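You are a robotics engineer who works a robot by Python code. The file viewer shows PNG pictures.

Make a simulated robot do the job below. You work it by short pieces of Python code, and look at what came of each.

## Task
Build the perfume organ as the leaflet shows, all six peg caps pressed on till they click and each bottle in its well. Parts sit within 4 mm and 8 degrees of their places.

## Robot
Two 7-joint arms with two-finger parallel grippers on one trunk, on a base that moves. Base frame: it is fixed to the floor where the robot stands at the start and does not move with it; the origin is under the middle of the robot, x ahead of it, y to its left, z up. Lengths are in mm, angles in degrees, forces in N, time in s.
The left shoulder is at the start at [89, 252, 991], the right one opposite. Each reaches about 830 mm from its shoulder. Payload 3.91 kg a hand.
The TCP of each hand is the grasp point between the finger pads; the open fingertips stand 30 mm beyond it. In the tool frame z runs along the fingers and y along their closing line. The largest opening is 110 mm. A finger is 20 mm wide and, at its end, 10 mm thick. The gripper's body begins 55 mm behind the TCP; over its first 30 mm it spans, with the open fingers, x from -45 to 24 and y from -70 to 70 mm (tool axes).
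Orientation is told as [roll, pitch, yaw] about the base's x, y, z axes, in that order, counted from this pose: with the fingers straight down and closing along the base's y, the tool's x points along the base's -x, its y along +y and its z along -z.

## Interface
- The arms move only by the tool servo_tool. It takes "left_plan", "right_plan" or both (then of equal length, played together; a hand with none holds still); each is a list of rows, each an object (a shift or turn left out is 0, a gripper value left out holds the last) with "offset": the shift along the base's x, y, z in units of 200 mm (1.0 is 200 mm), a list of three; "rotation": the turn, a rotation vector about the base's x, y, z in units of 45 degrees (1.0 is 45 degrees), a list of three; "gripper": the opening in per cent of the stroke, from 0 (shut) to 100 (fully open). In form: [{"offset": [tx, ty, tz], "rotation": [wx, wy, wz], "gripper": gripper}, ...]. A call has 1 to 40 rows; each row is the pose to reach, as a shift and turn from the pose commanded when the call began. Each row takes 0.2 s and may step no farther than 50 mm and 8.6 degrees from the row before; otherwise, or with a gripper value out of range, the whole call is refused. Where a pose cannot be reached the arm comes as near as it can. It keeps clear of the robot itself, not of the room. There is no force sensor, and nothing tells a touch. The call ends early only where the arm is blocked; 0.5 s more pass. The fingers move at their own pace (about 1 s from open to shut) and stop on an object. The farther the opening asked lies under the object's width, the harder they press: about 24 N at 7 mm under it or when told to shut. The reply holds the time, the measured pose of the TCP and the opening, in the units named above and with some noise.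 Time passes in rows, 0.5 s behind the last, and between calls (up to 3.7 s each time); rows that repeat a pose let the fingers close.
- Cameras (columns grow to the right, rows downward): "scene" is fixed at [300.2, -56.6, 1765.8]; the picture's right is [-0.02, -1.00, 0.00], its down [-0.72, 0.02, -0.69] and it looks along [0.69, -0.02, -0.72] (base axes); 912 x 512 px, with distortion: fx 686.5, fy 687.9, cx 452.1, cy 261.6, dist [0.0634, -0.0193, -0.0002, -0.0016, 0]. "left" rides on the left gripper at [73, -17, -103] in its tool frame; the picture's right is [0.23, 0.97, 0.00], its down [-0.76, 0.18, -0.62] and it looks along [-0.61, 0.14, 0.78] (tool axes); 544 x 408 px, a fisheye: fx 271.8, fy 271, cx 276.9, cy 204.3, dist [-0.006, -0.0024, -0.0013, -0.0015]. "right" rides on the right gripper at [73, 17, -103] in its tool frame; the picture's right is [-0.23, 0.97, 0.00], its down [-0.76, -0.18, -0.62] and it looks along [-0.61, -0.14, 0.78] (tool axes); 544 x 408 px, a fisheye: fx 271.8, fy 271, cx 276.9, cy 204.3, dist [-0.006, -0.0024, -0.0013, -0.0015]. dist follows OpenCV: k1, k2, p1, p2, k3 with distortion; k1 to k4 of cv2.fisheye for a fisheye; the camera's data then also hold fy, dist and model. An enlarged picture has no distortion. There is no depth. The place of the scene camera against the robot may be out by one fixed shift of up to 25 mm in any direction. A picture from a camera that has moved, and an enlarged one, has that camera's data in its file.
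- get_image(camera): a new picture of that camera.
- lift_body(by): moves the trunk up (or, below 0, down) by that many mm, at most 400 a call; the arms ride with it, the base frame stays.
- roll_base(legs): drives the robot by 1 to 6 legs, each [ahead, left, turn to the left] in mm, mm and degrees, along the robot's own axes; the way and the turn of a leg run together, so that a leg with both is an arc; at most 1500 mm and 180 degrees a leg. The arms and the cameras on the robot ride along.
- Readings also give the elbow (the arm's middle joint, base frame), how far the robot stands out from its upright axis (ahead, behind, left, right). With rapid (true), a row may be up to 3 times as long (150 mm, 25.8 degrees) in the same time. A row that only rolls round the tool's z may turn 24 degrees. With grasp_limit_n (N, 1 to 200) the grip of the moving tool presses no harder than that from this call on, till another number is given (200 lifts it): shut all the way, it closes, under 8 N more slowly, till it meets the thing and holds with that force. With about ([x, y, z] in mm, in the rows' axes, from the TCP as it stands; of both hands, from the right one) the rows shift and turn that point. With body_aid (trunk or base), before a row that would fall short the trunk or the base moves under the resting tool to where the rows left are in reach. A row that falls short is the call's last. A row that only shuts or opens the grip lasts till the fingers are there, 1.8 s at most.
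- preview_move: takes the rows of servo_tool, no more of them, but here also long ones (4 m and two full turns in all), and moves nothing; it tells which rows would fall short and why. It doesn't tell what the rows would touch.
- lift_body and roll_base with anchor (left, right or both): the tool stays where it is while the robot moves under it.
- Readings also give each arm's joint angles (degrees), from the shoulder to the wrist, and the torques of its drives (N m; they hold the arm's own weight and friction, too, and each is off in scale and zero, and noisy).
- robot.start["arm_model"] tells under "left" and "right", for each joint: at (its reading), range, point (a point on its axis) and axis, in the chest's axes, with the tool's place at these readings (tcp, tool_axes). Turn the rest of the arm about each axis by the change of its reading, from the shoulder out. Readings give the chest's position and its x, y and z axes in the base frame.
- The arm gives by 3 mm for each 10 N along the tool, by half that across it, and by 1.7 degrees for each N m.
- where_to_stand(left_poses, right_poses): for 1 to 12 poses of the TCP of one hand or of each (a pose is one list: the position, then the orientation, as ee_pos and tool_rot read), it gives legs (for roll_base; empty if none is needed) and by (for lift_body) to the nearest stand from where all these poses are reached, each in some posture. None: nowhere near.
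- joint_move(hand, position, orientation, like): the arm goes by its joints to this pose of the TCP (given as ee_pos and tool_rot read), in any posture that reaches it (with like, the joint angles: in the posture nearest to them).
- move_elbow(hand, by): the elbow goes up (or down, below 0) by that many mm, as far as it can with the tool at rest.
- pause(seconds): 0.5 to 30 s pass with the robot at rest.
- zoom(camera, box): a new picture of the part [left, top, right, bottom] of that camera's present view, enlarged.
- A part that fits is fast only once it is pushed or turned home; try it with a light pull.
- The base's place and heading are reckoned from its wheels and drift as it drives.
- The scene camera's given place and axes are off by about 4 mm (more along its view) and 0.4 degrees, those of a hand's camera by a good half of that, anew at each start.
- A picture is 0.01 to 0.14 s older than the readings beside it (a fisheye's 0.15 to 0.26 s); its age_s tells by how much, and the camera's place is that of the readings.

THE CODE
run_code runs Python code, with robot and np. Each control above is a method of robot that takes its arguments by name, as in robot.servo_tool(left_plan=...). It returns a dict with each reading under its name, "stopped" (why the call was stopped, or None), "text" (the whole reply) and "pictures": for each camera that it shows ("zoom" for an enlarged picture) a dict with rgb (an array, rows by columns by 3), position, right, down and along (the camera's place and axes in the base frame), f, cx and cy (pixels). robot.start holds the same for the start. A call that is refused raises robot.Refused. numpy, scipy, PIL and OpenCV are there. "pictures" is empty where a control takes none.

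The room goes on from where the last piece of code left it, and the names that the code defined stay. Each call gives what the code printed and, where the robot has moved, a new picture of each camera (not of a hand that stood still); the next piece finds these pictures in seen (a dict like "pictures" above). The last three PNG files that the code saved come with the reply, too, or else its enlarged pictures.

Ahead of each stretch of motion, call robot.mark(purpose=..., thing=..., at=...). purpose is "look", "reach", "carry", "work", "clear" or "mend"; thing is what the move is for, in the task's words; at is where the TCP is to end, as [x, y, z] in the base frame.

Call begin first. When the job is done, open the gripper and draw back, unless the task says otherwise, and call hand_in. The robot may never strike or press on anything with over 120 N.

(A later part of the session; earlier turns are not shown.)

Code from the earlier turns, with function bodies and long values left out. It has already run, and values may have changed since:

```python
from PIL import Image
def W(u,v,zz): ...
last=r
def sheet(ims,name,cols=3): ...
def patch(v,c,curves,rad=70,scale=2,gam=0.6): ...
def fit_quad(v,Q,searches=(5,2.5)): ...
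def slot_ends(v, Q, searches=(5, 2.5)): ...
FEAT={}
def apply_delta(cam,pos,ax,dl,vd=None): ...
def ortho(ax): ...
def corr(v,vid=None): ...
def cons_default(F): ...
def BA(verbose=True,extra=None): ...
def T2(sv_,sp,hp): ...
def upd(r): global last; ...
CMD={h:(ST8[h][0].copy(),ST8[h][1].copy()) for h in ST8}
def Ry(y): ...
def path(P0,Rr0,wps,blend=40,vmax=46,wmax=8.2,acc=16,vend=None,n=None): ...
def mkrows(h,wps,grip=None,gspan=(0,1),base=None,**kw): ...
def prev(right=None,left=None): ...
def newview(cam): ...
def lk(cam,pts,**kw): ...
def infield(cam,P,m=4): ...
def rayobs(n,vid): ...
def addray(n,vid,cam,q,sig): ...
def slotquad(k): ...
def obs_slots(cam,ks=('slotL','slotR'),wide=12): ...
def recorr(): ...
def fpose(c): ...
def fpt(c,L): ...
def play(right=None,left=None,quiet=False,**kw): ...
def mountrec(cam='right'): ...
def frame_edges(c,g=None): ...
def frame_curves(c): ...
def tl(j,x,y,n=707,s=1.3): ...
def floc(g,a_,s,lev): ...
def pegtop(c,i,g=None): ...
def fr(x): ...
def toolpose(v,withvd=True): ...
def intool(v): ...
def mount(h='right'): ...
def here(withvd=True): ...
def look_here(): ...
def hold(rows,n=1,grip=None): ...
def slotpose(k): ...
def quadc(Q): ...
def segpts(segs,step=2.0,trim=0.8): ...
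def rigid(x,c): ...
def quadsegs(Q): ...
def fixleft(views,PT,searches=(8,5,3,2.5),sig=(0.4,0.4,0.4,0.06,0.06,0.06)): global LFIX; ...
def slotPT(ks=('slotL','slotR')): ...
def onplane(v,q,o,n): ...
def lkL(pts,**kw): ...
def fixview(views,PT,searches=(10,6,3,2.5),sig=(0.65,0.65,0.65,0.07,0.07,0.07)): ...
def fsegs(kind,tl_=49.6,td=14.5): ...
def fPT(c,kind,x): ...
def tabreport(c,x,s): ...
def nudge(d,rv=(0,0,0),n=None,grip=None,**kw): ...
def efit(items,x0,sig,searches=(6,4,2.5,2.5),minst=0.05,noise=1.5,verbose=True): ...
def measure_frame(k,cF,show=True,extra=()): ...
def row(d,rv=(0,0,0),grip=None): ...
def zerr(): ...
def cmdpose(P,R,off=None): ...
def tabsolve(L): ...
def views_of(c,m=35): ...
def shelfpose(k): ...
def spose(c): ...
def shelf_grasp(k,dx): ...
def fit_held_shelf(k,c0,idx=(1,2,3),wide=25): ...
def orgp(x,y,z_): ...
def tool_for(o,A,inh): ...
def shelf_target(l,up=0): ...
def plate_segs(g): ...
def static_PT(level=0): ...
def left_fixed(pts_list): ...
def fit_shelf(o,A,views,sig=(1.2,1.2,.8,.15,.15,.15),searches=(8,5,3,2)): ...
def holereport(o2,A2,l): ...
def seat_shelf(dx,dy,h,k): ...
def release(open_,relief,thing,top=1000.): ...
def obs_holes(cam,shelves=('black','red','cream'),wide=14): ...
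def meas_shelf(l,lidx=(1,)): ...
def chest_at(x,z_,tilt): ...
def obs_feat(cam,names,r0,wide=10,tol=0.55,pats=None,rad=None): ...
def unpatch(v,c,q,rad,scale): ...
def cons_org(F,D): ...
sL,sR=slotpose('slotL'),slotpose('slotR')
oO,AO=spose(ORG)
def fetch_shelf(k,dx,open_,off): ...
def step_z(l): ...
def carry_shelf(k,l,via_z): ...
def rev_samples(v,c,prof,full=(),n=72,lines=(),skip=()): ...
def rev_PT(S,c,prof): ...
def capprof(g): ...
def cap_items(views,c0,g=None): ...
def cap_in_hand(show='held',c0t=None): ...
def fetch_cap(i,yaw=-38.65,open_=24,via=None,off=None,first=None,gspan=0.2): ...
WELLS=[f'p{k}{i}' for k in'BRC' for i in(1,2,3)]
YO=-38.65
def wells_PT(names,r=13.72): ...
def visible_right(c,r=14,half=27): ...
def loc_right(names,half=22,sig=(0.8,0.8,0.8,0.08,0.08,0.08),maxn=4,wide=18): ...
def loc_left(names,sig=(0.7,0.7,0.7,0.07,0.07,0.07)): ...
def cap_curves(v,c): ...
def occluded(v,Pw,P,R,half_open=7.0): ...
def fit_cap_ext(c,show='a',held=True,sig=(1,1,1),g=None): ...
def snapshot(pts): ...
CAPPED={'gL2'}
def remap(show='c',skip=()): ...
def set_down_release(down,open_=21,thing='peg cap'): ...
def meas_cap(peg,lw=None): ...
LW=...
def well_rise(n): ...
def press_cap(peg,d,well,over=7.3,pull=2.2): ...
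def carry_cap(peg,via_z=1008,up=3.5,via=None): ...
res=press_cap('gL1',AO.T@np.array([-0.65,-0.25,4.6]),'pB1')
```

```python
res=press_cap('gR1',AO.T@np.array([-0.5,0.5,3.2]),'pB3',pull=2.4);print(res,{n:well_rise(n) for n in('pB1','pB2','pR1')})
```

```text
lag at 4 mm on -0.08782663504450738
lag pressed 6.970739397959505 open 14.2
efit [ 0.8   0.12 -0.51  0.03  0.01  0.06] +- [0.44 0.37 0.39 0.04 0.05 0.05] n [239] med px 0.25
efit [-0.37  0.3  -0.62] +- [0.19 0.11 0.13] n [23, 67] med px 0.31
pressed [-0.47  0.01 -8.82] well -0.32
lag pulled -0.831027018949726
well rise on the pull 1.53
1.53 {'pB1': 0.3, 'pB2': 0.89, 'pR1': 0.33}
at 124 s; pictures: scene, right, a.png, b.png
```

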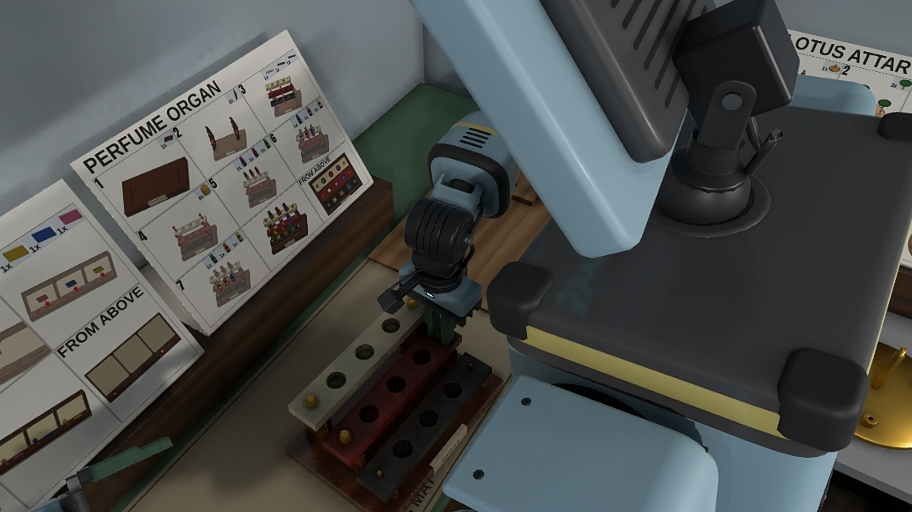

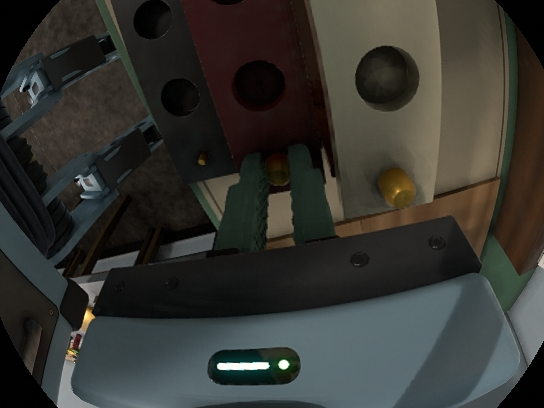

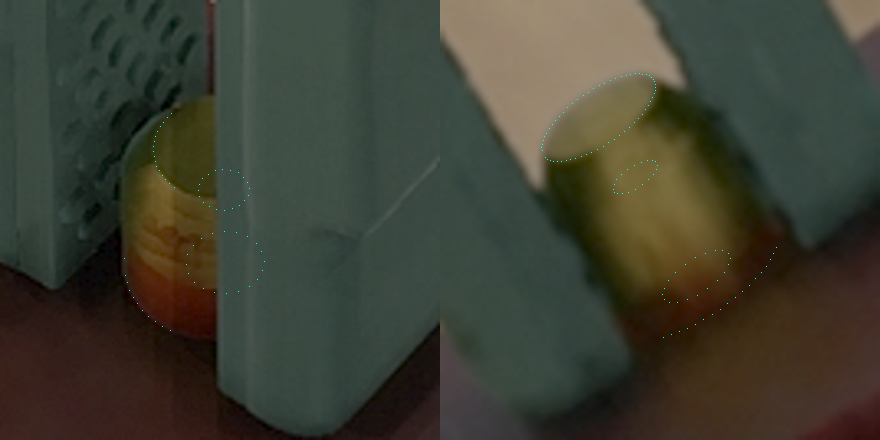

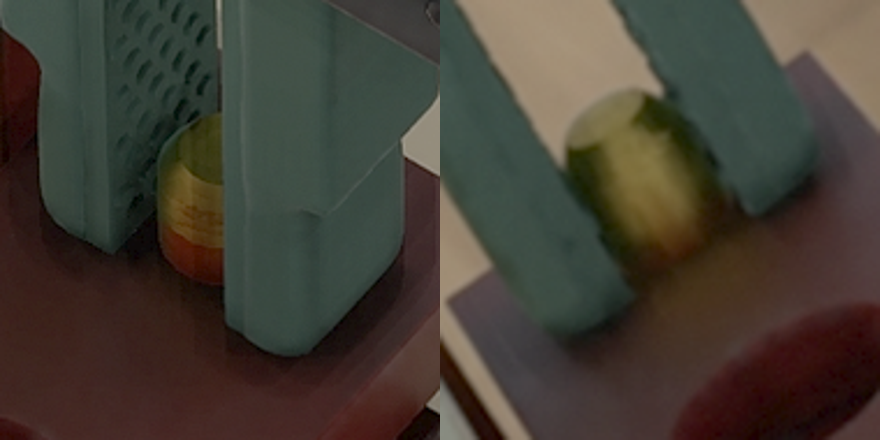

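```python
CAPPED.add('gR1')
set_down_release(2.8,20)
OFFT=np.array([1.9,0.7,-0.9])
CH=fetch_cap(4,first=975,via=[(W(-125,105,968),Ry(YO))],open_=24,gspan=0.4)
if CH is not None:
    remap(show=None)
    OFFO=np.array([1.7,1.4,-0.5])
    d,d2=carry_cap('gR0',via_z=955,via=[(W(-120,65,950),Ry(YO))])
```

```text
every row is in reach
right t 127.3 n 10 pos [1043.3 -186.2  858.7] rpy [0.1, -0.1, -38.8] err [ 1.08 -0.11 -1.42] [-0.08 -0.09 -0.05] open 14.0 q [83.4, 53.0, -115.7, 130.6, -125.0, 69.0, 0.2] chest [704.3, -277.2, 1253.0]
r41 cam-TCP [1043.23 -185.06  859.97] [  0.1    0.04 -38.79] minus CMD [ 1.01  1.03 -0.16] [ 0.    0.02 -0.04] minus reading [-0.07  1.14  1.27]
efit [ 0.22 -0.45  0.9 ] +- [0.13 0.15 0.32] n [94] med px 0.34
cap in tool [-0.45 -0.72 32.1 ]
moved {'pB1': [0.1, -0.1], 'pB2': [0.1, -0.2], 'pB3': [0.1, -0.3], 'pR1': [0.1, -0.1], 'pR2': [0.1, -0.2], 'pR3': [0.0, -0.2], 'pC1': [0.0, -0.0], 'pC2': [0.1, -0.1], 'pC3': [0.1, -0.2], 'gL0': [0.1, 0.1], 'gR0': [0.4, -0.3]}
every row is in reach
right t 129.8 n 11 pos [911.6 -88.3 920.1] rpy [0.1, -0.1, -38.8] err [ 0.1  -0.34 -0.8 ] [-0.08 -0.09 -0.05] open 13.9 q [87.4, 23.3, -106.0, 125.4, -111.9, 80.3, 19.1] chest [704.5, -276.9, 1252.6]
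r42 cam-TCP [912.01 -88.24 920.69] [  0.16  -0.07 -38.85] minus CMD [ 0.5  -0.28 -0.21] [-0.02 -0.11 -0.1 ] minus reading [0.41 0.06 0.59]
wells used ['pB3', 'pR3', 'pC3']
efit [-1.12 -0.92 -0.57 -0.03 -0.01  0.07 -0.02] +- [0.15 0.16 0.09 0.06 0.07 0.05 0.02] n [42, 42, 47] med px 0.52
true-CMD [1.53 0.63 0.33] RIGHT: cap bottom minus peg top (organ axes) [ 0.37 -0.61  4.33] tilt [ 0.18 -0.04]
efit [ 0.65 -0.55  0.79 -0.   -0.01  0.01] +- [0.43 0.41 0.44 0.05 0.05 0.05] n [190] med px 0.28
efit [ 0.14  0.1  -1.05] +- [0.18 0.1  0.15] n [36, 68] med px 0.46
EXT: [ 0.42 -0.44  3.27]
at 130 s; pictures: scene, right, held.png, b.png, a.png
```

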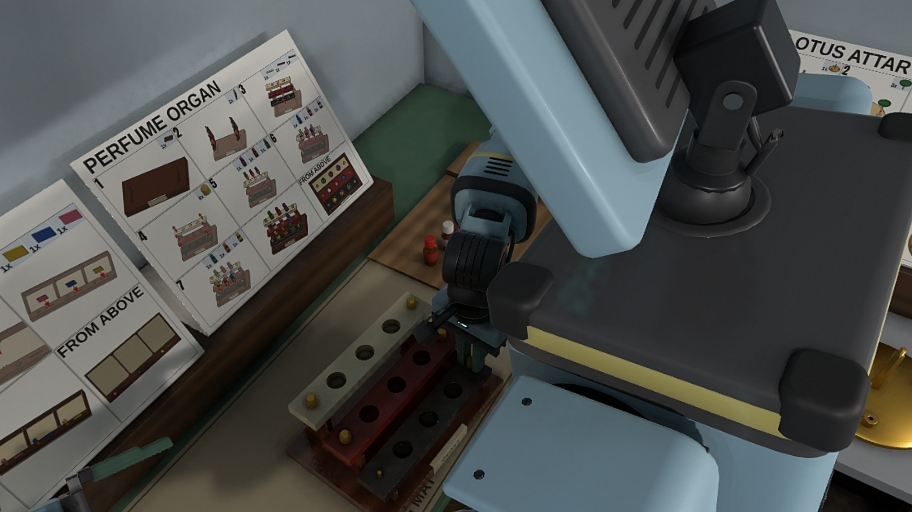

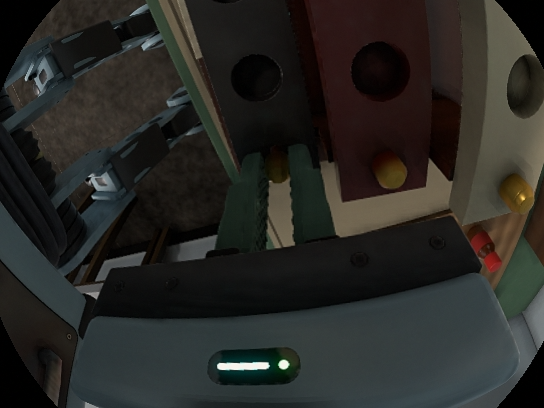

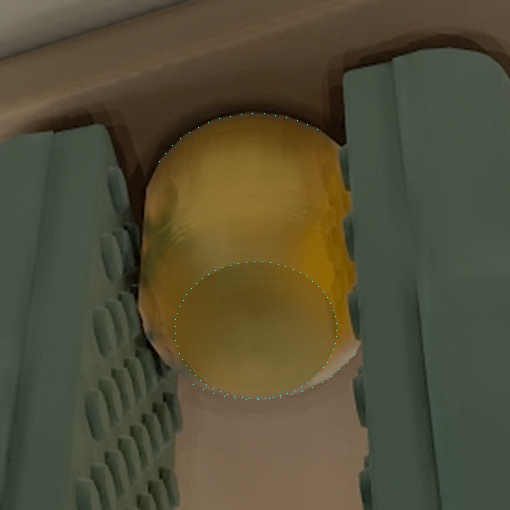

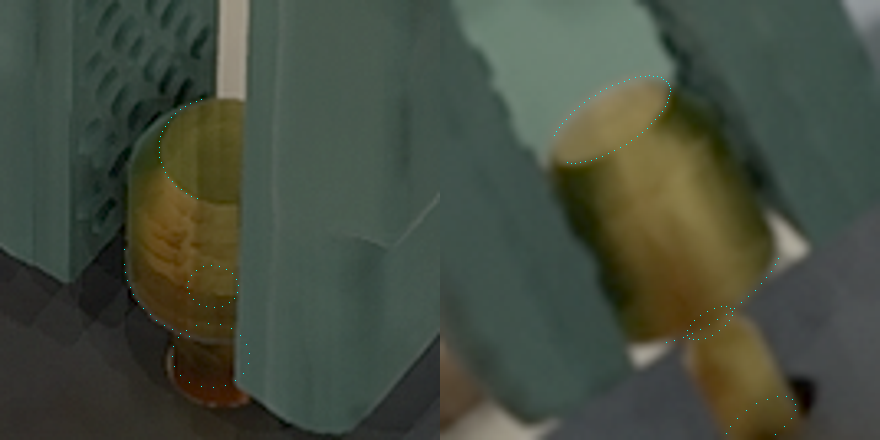

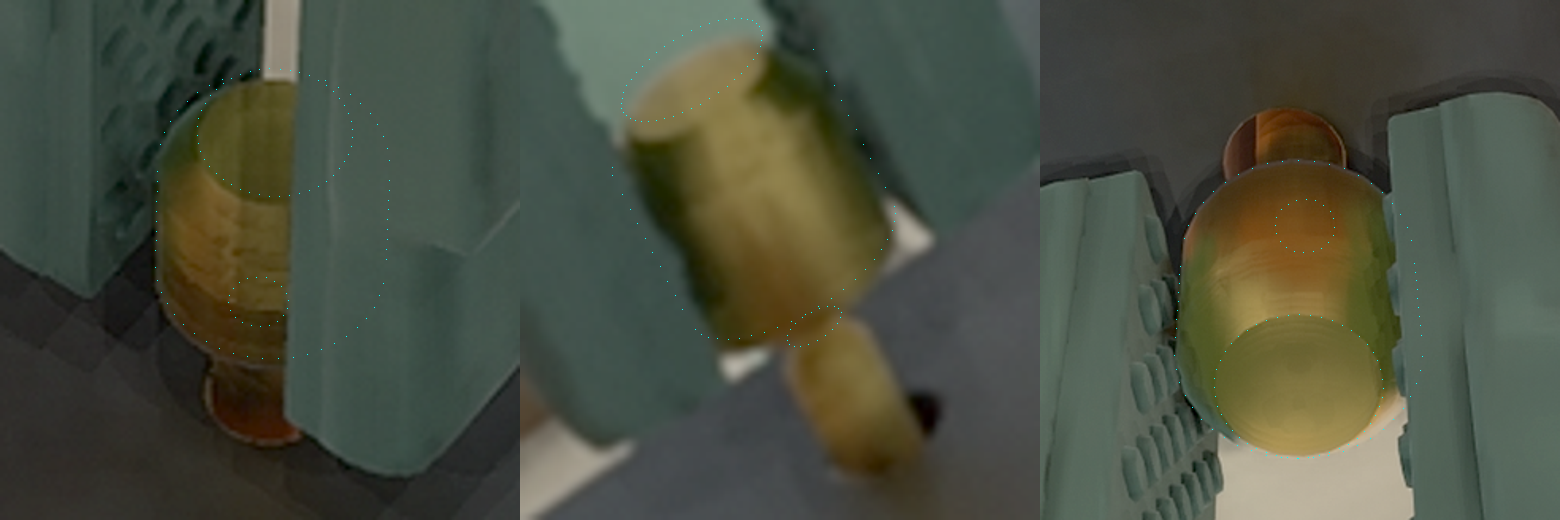

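```python
res=press_cap('gR0',AO.T@np.array([0.4,-0.5,3.7]),'pB3',pull=2.2);print(res,{n:well_rise(n) for n in('pB1','pB2','pR1','pR2','pC2')})
```

```text
lag at 4 mm on -0.30327281606196266
lag pressed 7.401298716061319 open 14.1
efit [ 1.08  0.89  0.73  0.02 -0.04  0.09] +- [0.43 0.41 0.44 0.05 0.05 0.05] n [189] med px 0.24
efit [-0.21  0.26 -0.36] +- [0.19 0.08 0.17] n [42, 55] med px 0.3
pressed [-0.32  0.07 -8.56] well -0.36
lag pulled -0.8705891157890164
well rise on the pull 0.15
0.15 {'pB1': -0.02, 'pB2': 0.07, 'pR1': 0.06, 'pR2': 0.13, 'pC2': 0.07}
at 133 s; pictures: scene, right, a.png, b.png
```

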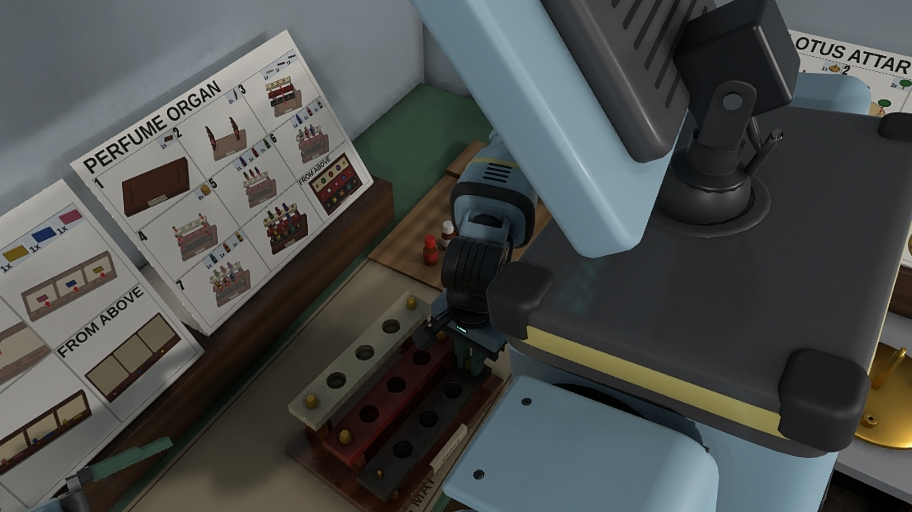

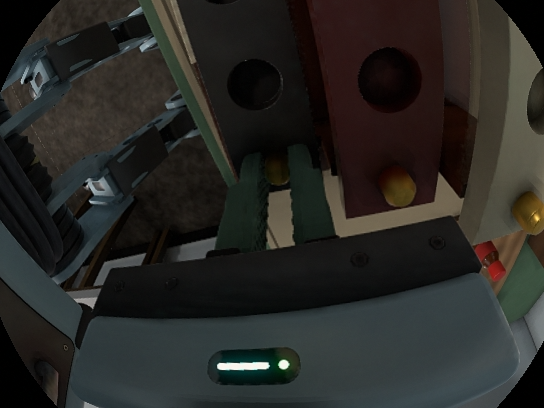

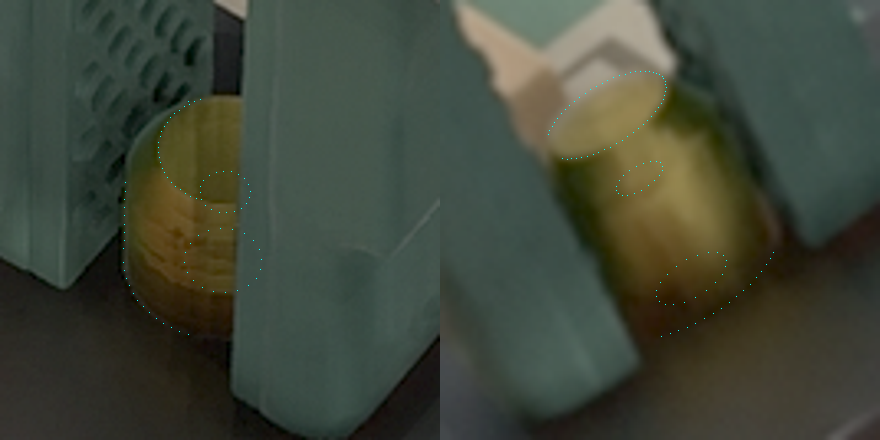

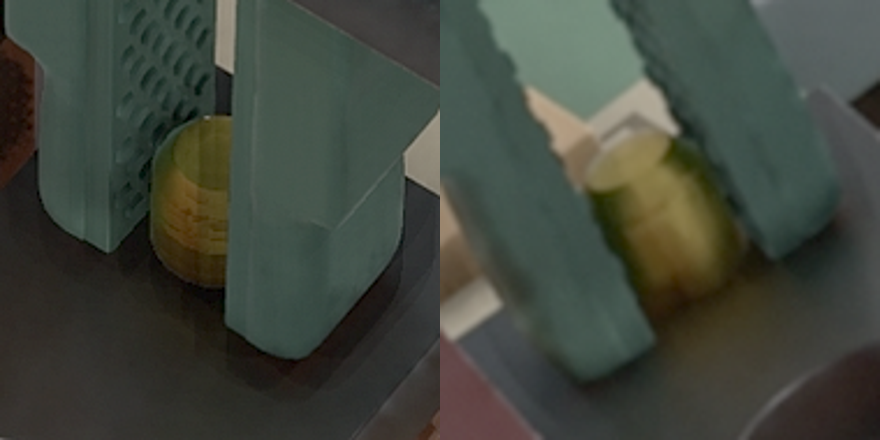

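```python
g=FEAT['gR0'];loc_left(LW['gR0']);c=fit_cap_ext(g+[0,0,-8.0],show='a',g=g,sig=(.6,.6,1.5));print(AO@(c-g))
ims=loc_right(WELLS);P,R=here();ch=cap_in_hand('b',CH);print(P-CMD['right'][0],AO@(P+R@ch-g))
```

```text
efit [-0.33  0.42 -0.56  0.08  0.03  0.01] +- [0.43 0.42 0.44 0.05 0.05 0.05] n [187] med px 0.28
efit [0.48 0.49 1.86] +- [0.17 0.11 0.2 ] n [39, 36] med px 0.45
[ 0.07  0.68 -6.14]
wells used ['pB3', 'pR3']
efit [ 0.41 -0.81  1.23 -0.02 -0.03  0.    0.01] +- [0.18 0.16 0.14 0.07 0.07 0.06 0.03] n [41, 40] med px 0.47
efit [ 0.25 -0.26  0.82] +- [0.12 0.15 0.3 ] n [94] med px 0.26
cap in tool [-0.8  -0.76 31.27]
[ 0.93  0.97 -1.92] [-0.42 -0.23 -6.8 ]
at 133 s; pictures: a.png, b.png
```

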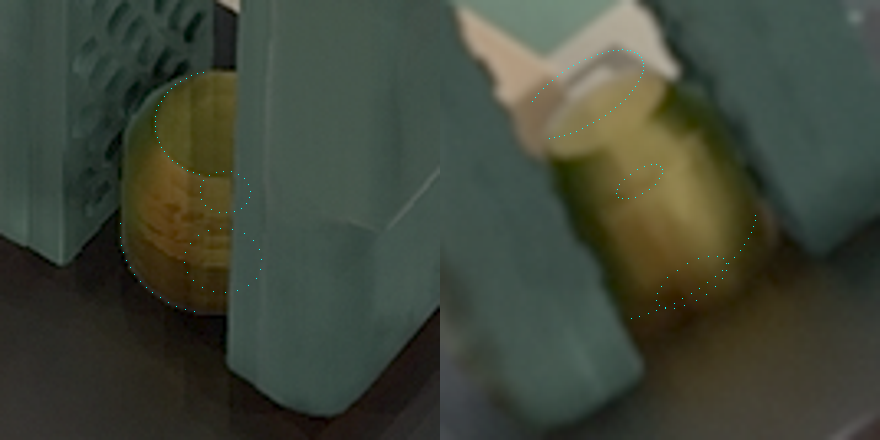

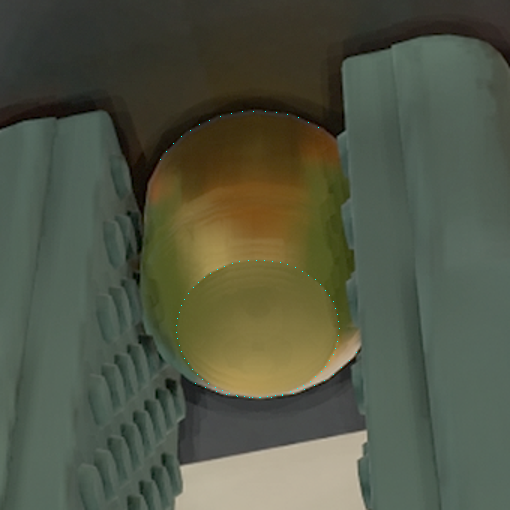

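```python
r=robot.pause(seconds=0.5);upd(r);print(zerr())
d,d2=meas_cap('gR0');print({n:well_rise(n) for n in('pB1','pB2','pB3','pR2')})
```

```text
-0.9713146434488635
r45 cam-TCP [912.7  -87.38 910.45] [  0.23   0.03 -38.9 ] minus CMD [ 1.19 -0.06 -0.75] [ 0.09 -0.07 -0.15] minus reading [-0.6  -1.08  1.05]
wells used ['pB3', 'pR3']
efit [ 0.11 -1.09 -0.4  -0.05 -0.01  0.03 -0.  ] +- [0.17 0.16 0.13 0.07 0.07 0.06 0.03] n [42, 40] med px 0.53
true-CMD [ 1.05  1.1  -0.4 ] RIGHT: cap bottom minus peg top (organ axes) [-0.76 -0.   -6.1 ] tilt [0.26 0.06]
efit [-0.11  0.18 -0.72  0.1   0.06  0.01] +- [0.43 0.42 0.44 0.05 0.05 0.05] n [189] med px 0.24
efit [ 0.79 -0.23 -0.03] +- [0.17 0.1  0.14] n [36, 57] med px 0.34
EXT: [ 0.    0.31 -6.13]
{'pB1': -0.02, 'pB2': 0.08, 'pB3': 0.14, 'pR2': 0.12}
at 134 s; pictures: scene, b.png, a.png
```

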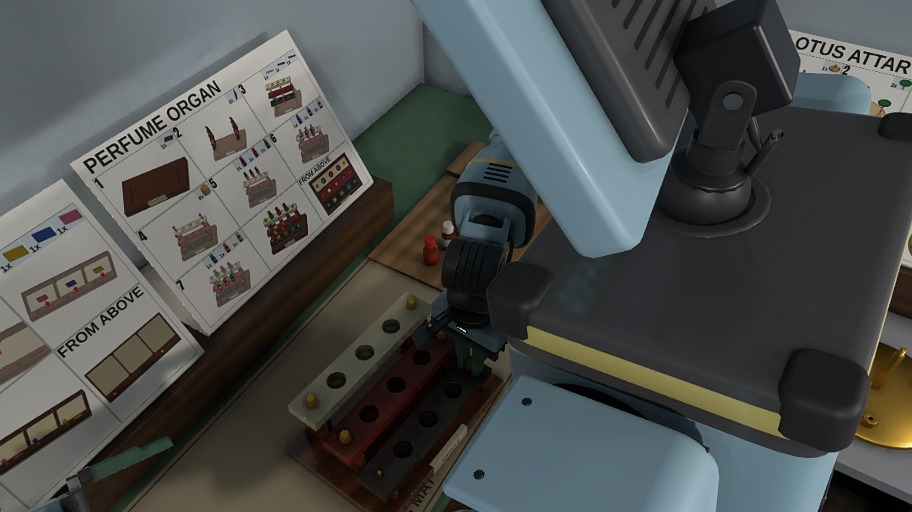

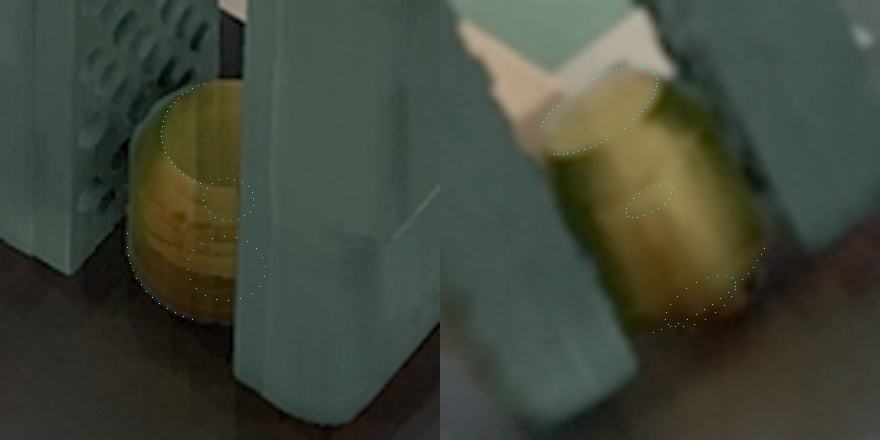

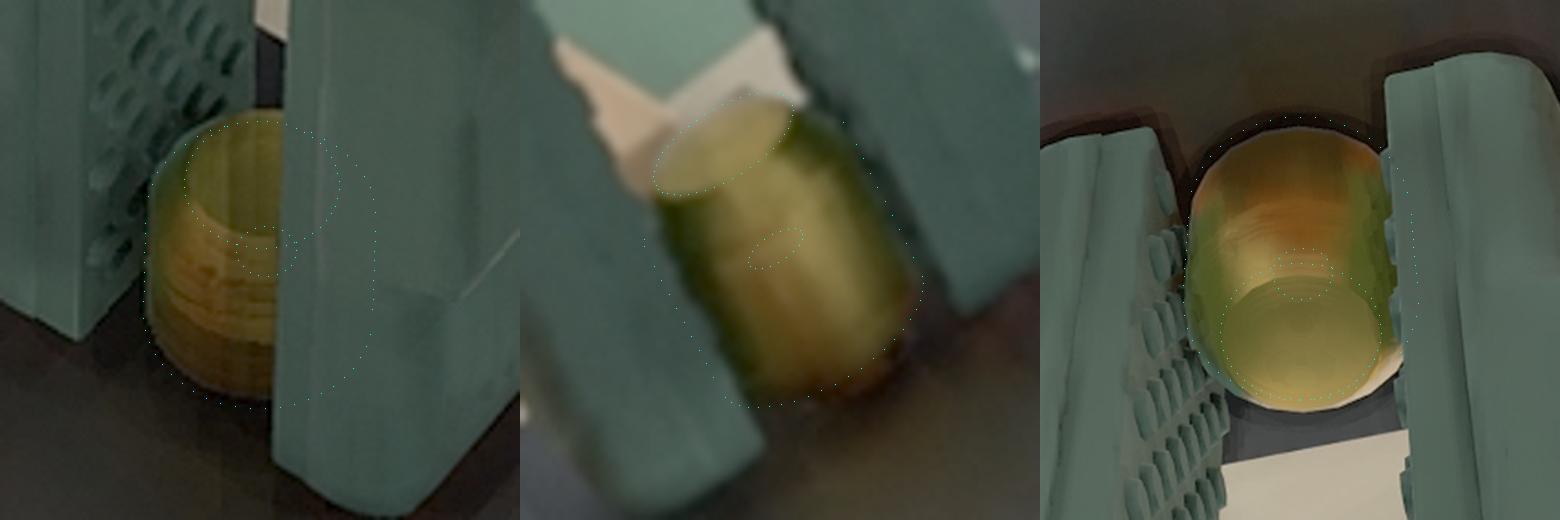

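```python
robot.mark(purpose='mend',thing='peg cap',at=[float(a) for a in here()[0]+[0,0,-2.4]])
CH=cap_in_hand(None,CH)
def press_again(peg,well,z0,dxy=(0,0),over=8.5,pull=3.0):
    """z0: cap bottom over the peg top now"""
    g=FEAT[peg];up=3.0-z0;dd=AO[0]*dxy[0]+AO[1]*dxy[1];dn=3.0+8.3+over
    rows=[row([0,0,up*f]) for f in(0.25,0.7,1)]+[row(dd+[0,0,up-dn*f]) for f in(0.02,0.15,0.35,0.55,0.75,0.92,1)]
    play(rows,quiet=True);print('lag pressed',zerr(),'open',last['right_opening'])
    return check_pull(peg,well,over,pull)
def check_pull(peg,well,over,pull):
    g=FEAT[peg]
    newview('right');newview('scene');loc_left(LW[peg]);c=fit_cap_ext(g+[0,0,-8.4],show='a',g=g,sig=(.6,.6,1.5));w0=well_rise(well);print('pressed',AO@(c-g),'well',w0)
    up=over+pull
    play([row([0,0,up*f]) for f in(0.45,0.85,0.98,1)],quiet=True);print('lag pulled',zerr())
    newview('right');newview('scene');loc_left(LW[peg]);c=fit_cap_ext(g+[0,0,-6.2],show='b',g=g,sig=(.4,.4,1.5));rise=well_rise(well);print('pulled: cap',AO@(c-g),'well rise',rise)
    cap_in_hand(None,CH)
    return rise
res=press_again('gR0','pB3',-6.1,(0.2,-0.1))
```

```text
efit [ 0.18 -0.2   0.95] +- [0.12 0.15 0.31] n [94] med px 0.32
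cap in tool [-0.72 -0.75 31.15]
lag pressed 8.413829706806382 open 13.9
efit [-0.32 -0.08  0.12  0.08  0.01 -0.04] +- [0.44 0.42 0.45 0.05 0.05 0.05] n [188] med px 0.27
efit [ 0.1   0.01 -0.14] +- [0.2  0.11 0.2 ] n [33, 39] med px 0.36
pressed [ 0.07  0.07 -8.54] well -0.12
lag pulled -0.40331408558108706
efit [ 0.56  0.26  0.44  0.06 -0.03  0.03] +- [0.43 0.42 0.45 0.05 0.05 0.05] n [186] med px 0.27
efit [ 0.58 -0.39 -0.01] +- [0.2  0.09 0.14] n [40, 62] med px 0.43
pulled: cap [ 0.7   0.06 -6.21] well rise 0.19
efit [0.01 0.04 0.17] +- [0.12 0.15 0.31] n [94] med px 0.33
cap in tool [-0.7  -0.71 30.97]
at 137 s; pictures: scene, a.png, b.png
```

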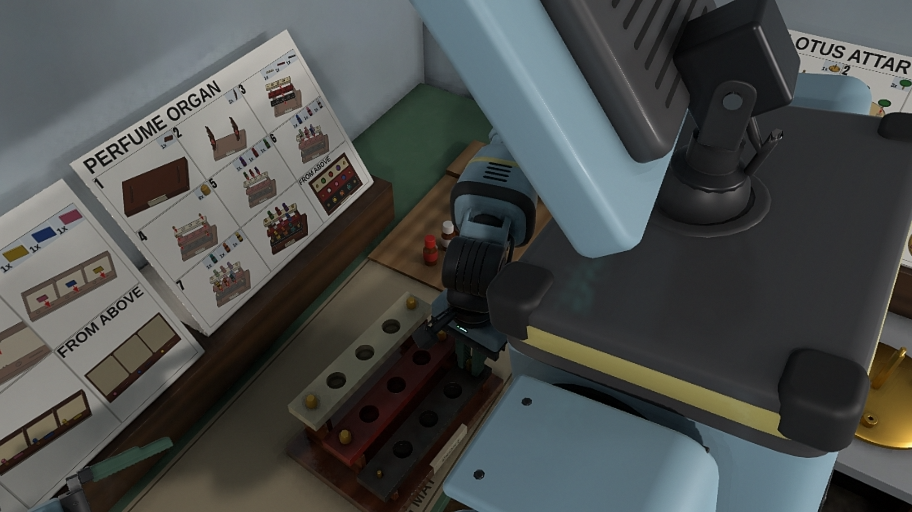

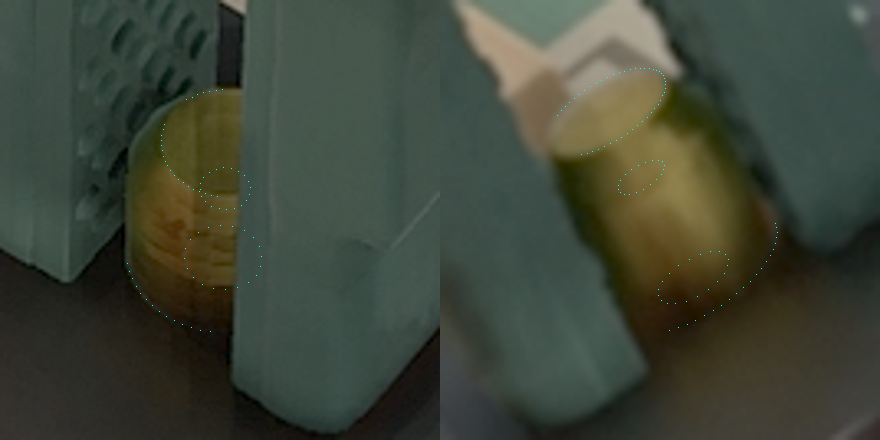

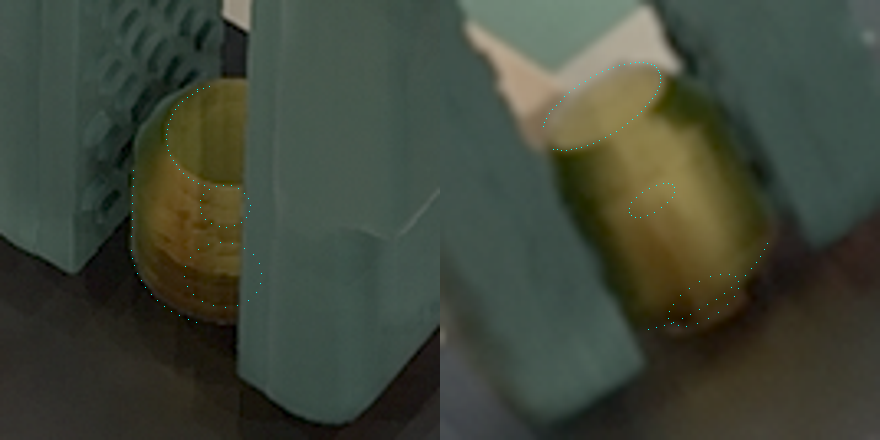

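```python
g=FEAT['gR0']
play([row([0,0,-2.0]),row([0,0,-2.7]),row([0,0,-2.7],grip=19),row([0,0,-0.6],grip=19),row([0,0,0],grip=19),row([0,0,0],grip=0)],quiet=True)
look_here();loc_right(WELLS);CH=cap_in_hand('c',np.array([-0.6,-0.7,33.5]));P,R=here();d=AO@(P+R@CH-g);print(d,last['right_opening'])
```

```text
r48 cam-TCP [913.78 -86.57 910.53] [  0.24   0.04 -38.81] minus CMD [ 2.18  0.95 -1.47] [ 0.12 -0.07 -0.06] minus reading [ 1.48  1.33 -0.67]
wells used ['pB3', 'pR3']
efit [ 0.64 -0.17 -0.83 -0.04 -0.05  0.09 -0.  ] +- [0.18 0.16 0.15 0.07 0.07 0.06 0.03] n [43, 40] med px 0.57
efit [-0.31  0.17  1.32] +- [0.13 0.16 0.33] n [94] med px 0.48
cap in tool [-0.25 -0.76 32.18]
[-0.57  0.06 -5.71] 13.9
at 138 s; pictures: scene, c.png
```

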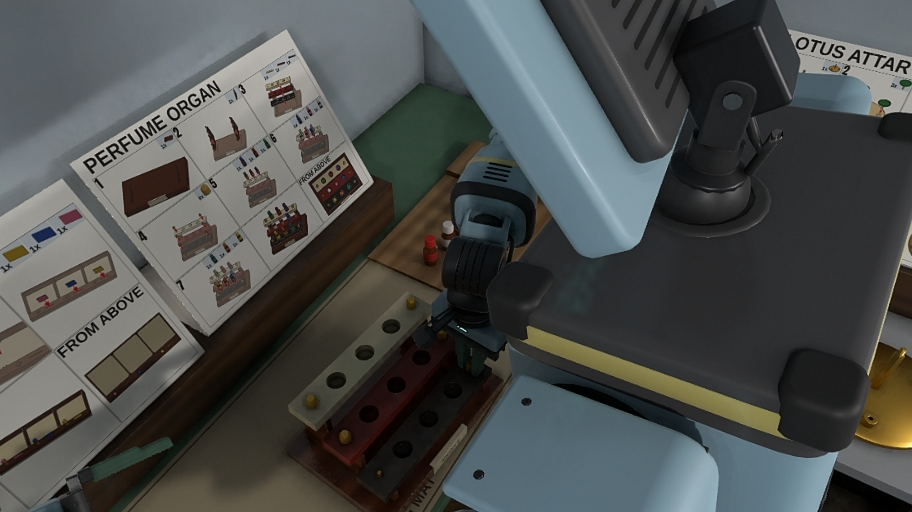

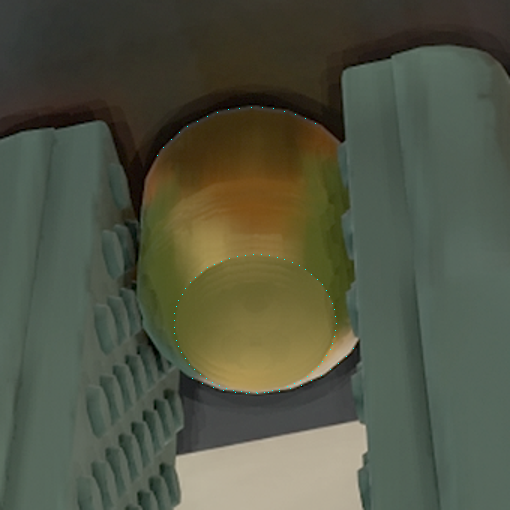

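```python
newview('scene');loc_left(['pC1','pC2','pR1','pR2','pB1','pB2'])
def cap_heights(pegs):
    ims=[]
    for n in pegs:
        g=FEAT[n];c=fit_cap_ext(g+[0,0,-8.2],show='a',held=False,g=g,sig=(.7,.7,1.5));w=FEAT['p'+'BRC'[int(n[2])]+'2'];print(n,AO@(c-g),'gap',round(c[2]-w[2],2));ims.append(Image.open('a.png').copy())
    sheet(ims,'a',2)
cap_heights(['gL2','gL1','gR2','gR1'])
```

```text
efit [ 0.66  0.26  0.57  0.09 -0.02  0.03] +- [0.4  0.36 0.38 0.04 0.05 0.05] n [288] med px 0.22
efit [ 0.18  0.21 -0.04] +- [0.08 0.04 0.09] n [122, 93] med px 0.33
gL2 [ 0.01  0.28 -8.24] gap 0.88
efit [0.38 0.43 1.27] +- [0.06 0.04 0.08] n [136, 115] med px 0.22
gL1 [ 0.03  0.57 -6.93] gap 1.96
efit [ 0.35 -0.46 -0.67] +- [0.14 0.06 0.13] n [117, 83] med px 0.48
gR2 [ 0.57 -0.14 -8.87] gap 0.23
efit [ 0.52 -0.36 -0.61] +- [0.14 0.08 0.14] n [90, 98] med px 0.42
gR1 [ 0.63  0.04 -8.81] gap 0.07
at 138 s; pictures: a.png
```

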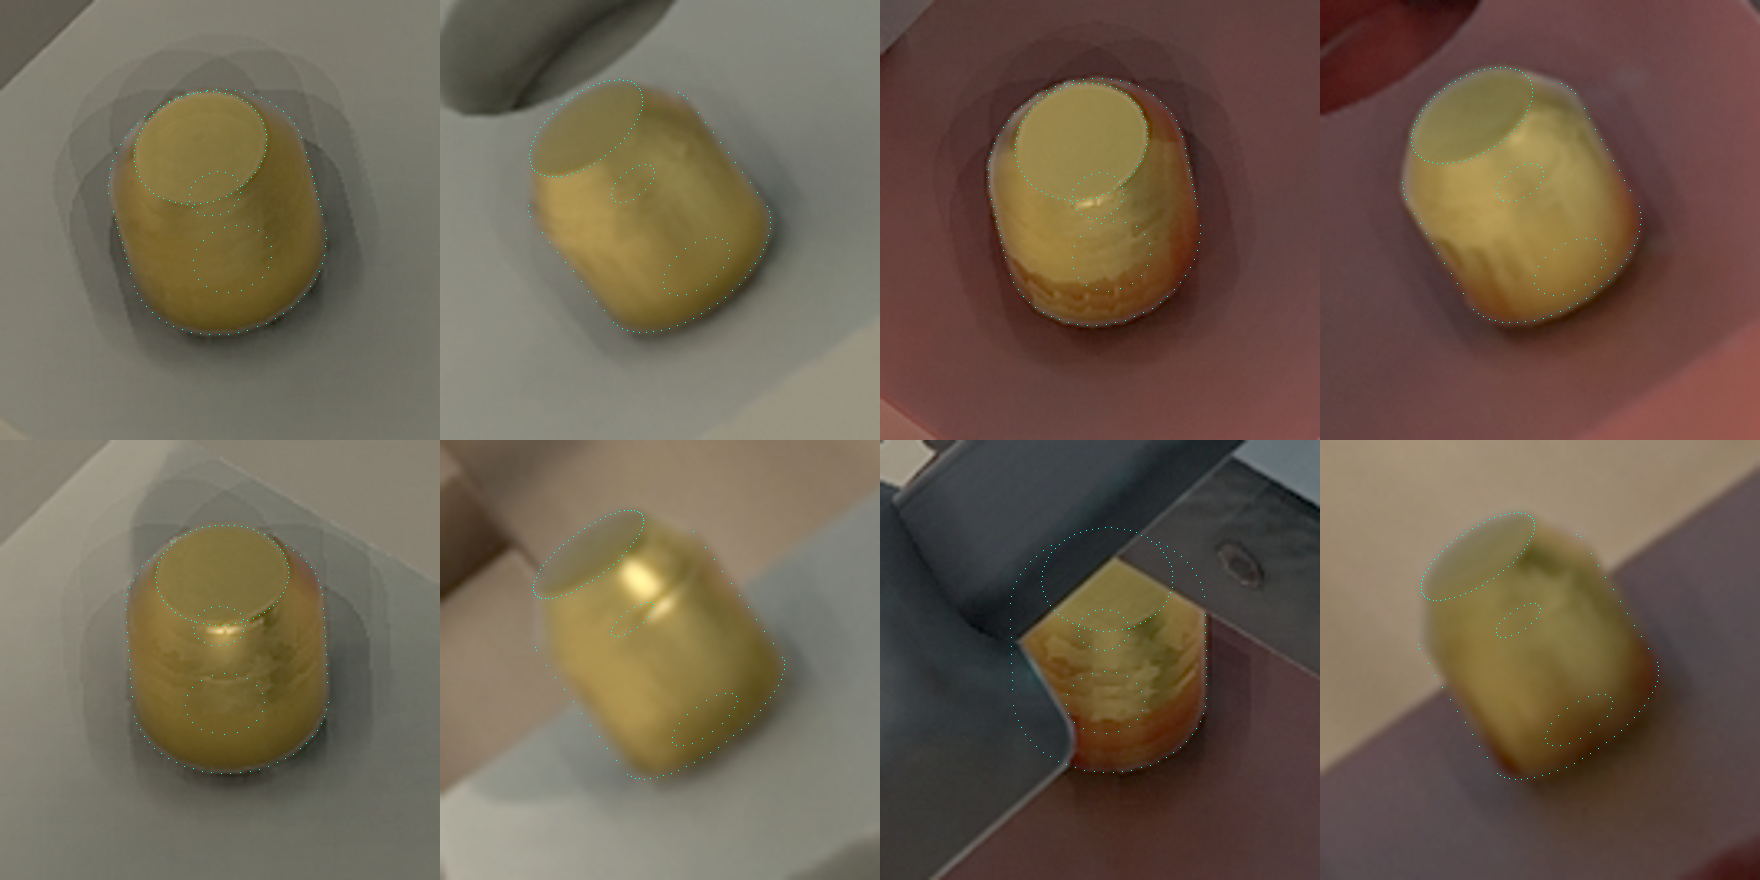

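```python
play([row([0,0,0],grip=19),row([0,0,1.8],grip=19),row([0,0,2.3],grip=19),row([0,0,2.3],grip=0)],quiet=True)
look_here();CH=cap_in_hand('c',np.array([-0.3,-0.7,34.3]))
def press_again(peg,well,z0,dxy=(0,0),over=10,pull=3.0,clear=12.0):
    g=FEAT[peg];up=clear-z0;dd=AO[0]*dxy[0]+AO[1]*dxy[1];dn=clear+8.5+over
    rows=[row([0,0,up*f]) for f in(0.2,0.65,1)]+[row(dd+[0,0,up-dn*f]) for f in(0.03,0.2,0.38,0.52,0.66,0.8,0.93,1)]
    play(rows,quiet=True);print('lag pressed',zerr(),'open',last['right_opening'])
    return check_pull(peg,well,over,pull)
def check_pull(peg,well,over,pull):
    g=FEAT[peg];lag=zerr()+0.5
    newview('right');newview('scene');loc_left(LW[peg]);c=fit_cap_ext(g+[0,0,-8.4],show='a',g=g,sig=(.6,.6,1.5));w0=well_rise(well);print('pressed',AO@(c-g),'well',w0);cap_in_hand(None,CH)
    up=min(over,lag+0.5)+pull
    play([row([0,0,up*f]) for f in(0.45,0.88,0.99,1)],quiet=True);print('up',up,'lag pulled',zerr())
    newview('right');newview('scene');loc_left(LW[peg]);c=fit_cap_ext(g+[0,0,-6.2],show='b',g=g,sig=(.4,.4,1.5));rise=well_rise(well);print('pulled: cap',AO@(c-g),'well rise',rise)
    return rise
res=press_again('gR0','pB3',-7.2,(0.0,0.0))
```

```text
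r49 cam-TCP [913.42 -87.06 912.99] [  0.28  -0.1  -38.81] minus CMD [ 1.82  0.45 -1.31] [ 0.06 -0.2  -0.06] minus reading [0.42 0.64 0.49]
efit [-0.14  0.13  0.03] +- [0.13 0.15 0.33] n [93] med px 0.38
cap in tool [-0.11 -0.68 34.27]
lag pressed 4.822542609071888 open 14.3
efit [ 0.74 -0.09 -0.87  0.03  0.07  0.07] +- [0.44 0.42 0.45 0.05 0.05 0.05] n [188] med px 0.32
efit [-1.71  0.43  2.77] +- [0.27 0.12 0.23] n [31, 31] med px 0.73
pressed [-1.6  -0.74 -5.63] well -0.07
efit [ 0.32 -0.32  1.33] +- [0.12 0.15 0.31] n [92] med px 0.31
cap in tool [-0.56 -0.73 32.95]
up 8.822542609071888 lag pulled -1.285597827484935
efit [ 0.34 -0.75  0.05  0.03  0.02  0.02] +- [0.43 0.42 0.44 0.05 0.05 0.05] n [191] med px 0.32
efit [0.83 0.15 0.34] +- [0.17 0.09 0.19] n [46, 34] med px 0.35
pulled: cap [ 0.56  0.64 -5.86] well rise 0.74
at 143 s; pictures: scene, c.png, a.png, b.png
```

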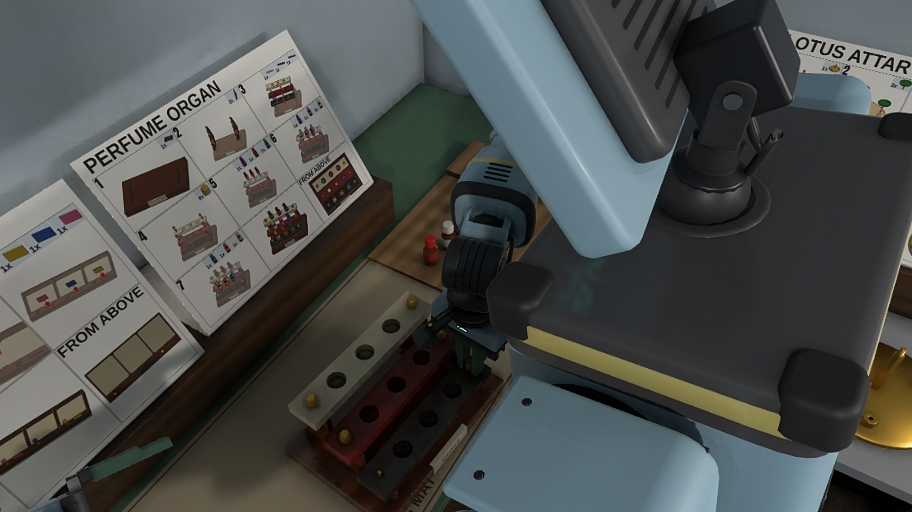

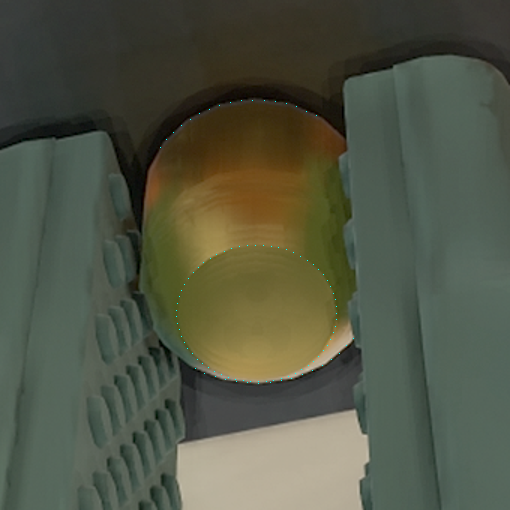

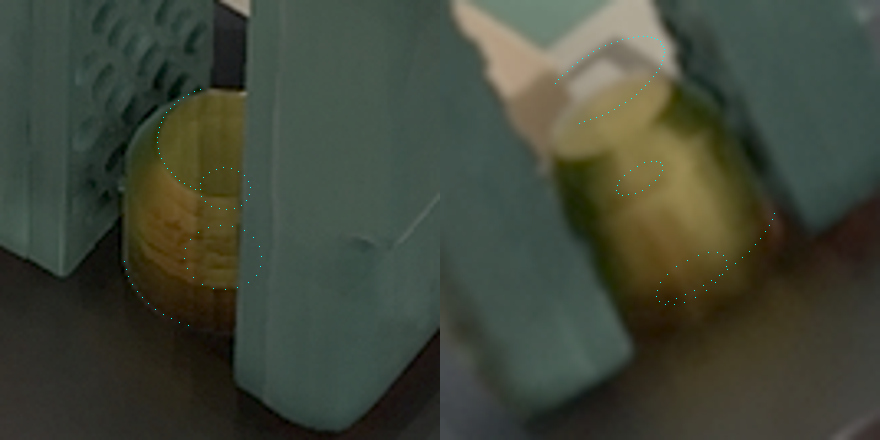

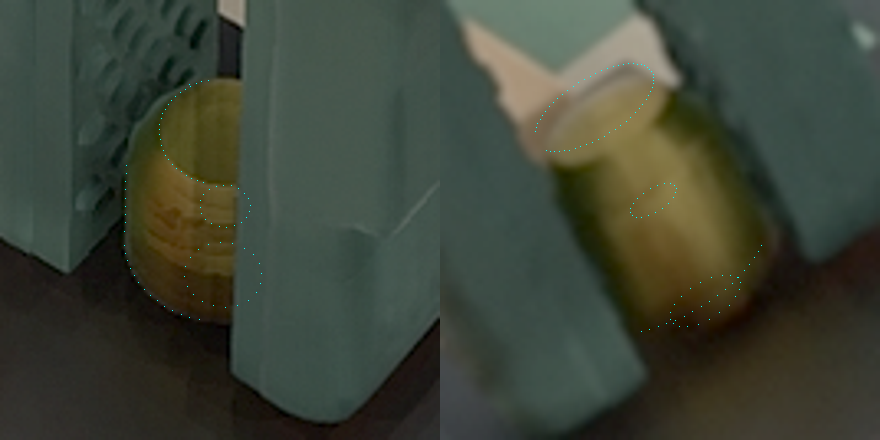

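```python
r=robot.pause(seconds=0.5);upd(r);print(zerr())
look_here();loc_right(WELLS);CH=cap_in_hand(None,np.array([-0.5,-0.7,32]));P,R=here();print('true-CMD',P-CMD['right'][0],AO@(P+R@CH-g))
newview('scene');print({n:well_rise(n) for n in('pB1','pB2','pB3','pR1','pR2','pC1','pC2','pC3')})
newview('left');v=lkL([g],n=4);v2=lk('scene',[g],n=4);v3=lkL([fpt(sR,[-82,-4,0])],n=4)
sheet([patch(v,g-[0,0,6],[],rad=70,scale=4.5,gam=0.45),patch(v2,g-[0,0,16],[],rad=140,scale=2.25,gam=0.45)],'a',2)
```

```text
-1.2716146748740584
r52 cam-TCP [913.71 -86.91 910.9 ] [  0.32  -0.03 -38.77] minus CMD [ 2.11  0.61 -0.92] [ 0.13 -0.17 -0.02] minus reading [1.31 0.49 1.3 ]
wells used ['pB3', 'pR3']
efit [ 0.62 -0.32 -0.24 -0.05 -0.03  0.06  0.03] +- [0.17 0.16 0.14 0.07 0.07 0.05 0.03] n [45, 43] med px 0.54
efit [ 0.07 -0.14  0.85] +- [0.12 0.15 0.31] n [93] med px 0.39
cap in tool [-0.65 -0.76 31.15]
true-CMD [ 1.38  0.98 -0.76] [-0.01  0.   -4.89]
{'pB1': 0.39, 'pB2': 0.63, 'pB3': 0.77, 'pR1': 0.39, 'pR2': 0.49, 'pC1': 0.52, 'pC2': 0.58, 'pC3': 0.66}
at 144 s; pictures: scene, a.png
```

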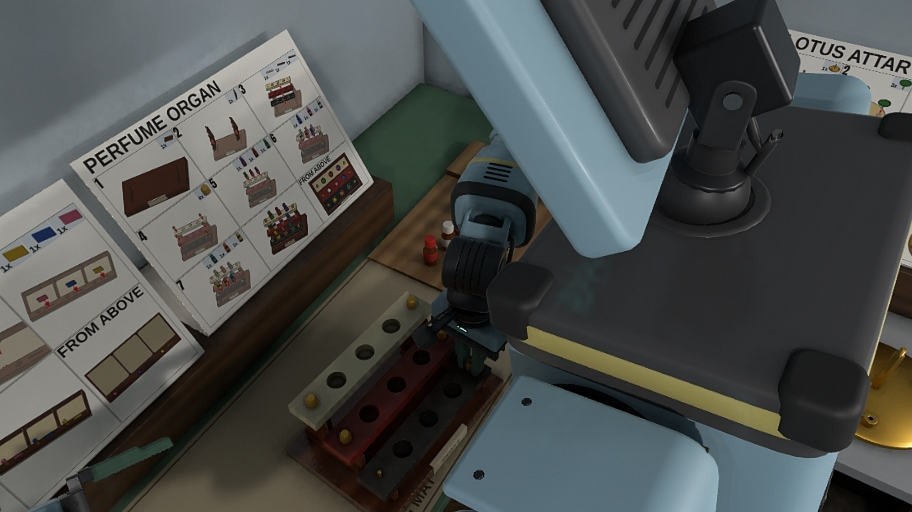

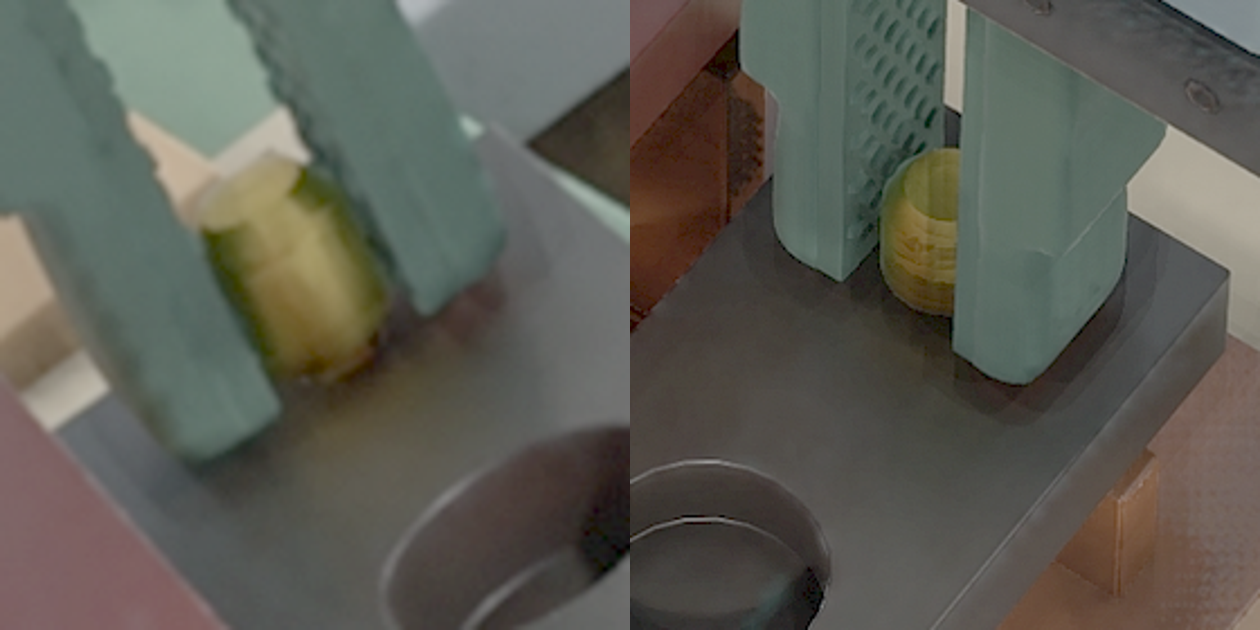

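```python
def top_press(peg,zt,over=11.5):
    """zt: TCP height over the peg top now; fingers open round the cap"""
    g=FEAT[peg];up=41.5-zt;dn=41.5-(36.0-over)
    play([row([0,0,up*f]) for f in(0.25,0.7,1)]+[row([0,0,up],grip=0)]+[row([0,0,up-dn*f]) for f in(0.15,0.35,0.55,0.75,0.92,1)],quiet=True)
    print('lag pressed',zerr(),'open',last['right_opening'])
    newview('scene');newview('left');vs=[lk('scene',[g],n=3),lkL([g],n=3)]
    sheet([patch(v,g,[],rad=int(26*v['f']/np.dot(g-v['position'],v['along'])),scale=250/int(26*v['f']/np.dot(g-v['position'],v['along'])),gam=0.5) for v in vs],'a',2)
    return 36.0-over
play([row([0,0,z_]) for z_ in(4,12,16,13,6,1,-1.2)]+[row([0,0,-1.2],grip=19)],quiet=True)
robot.mark(purpose='work',thing='peg cap',at=[float(a) for a in g+[0,0,36]])
zt=top_press('gR0',25.0)
```

```text
lag pressed 13.32243273802726 open 0.0
at 148 s; pictures: scene, right, a.png
```

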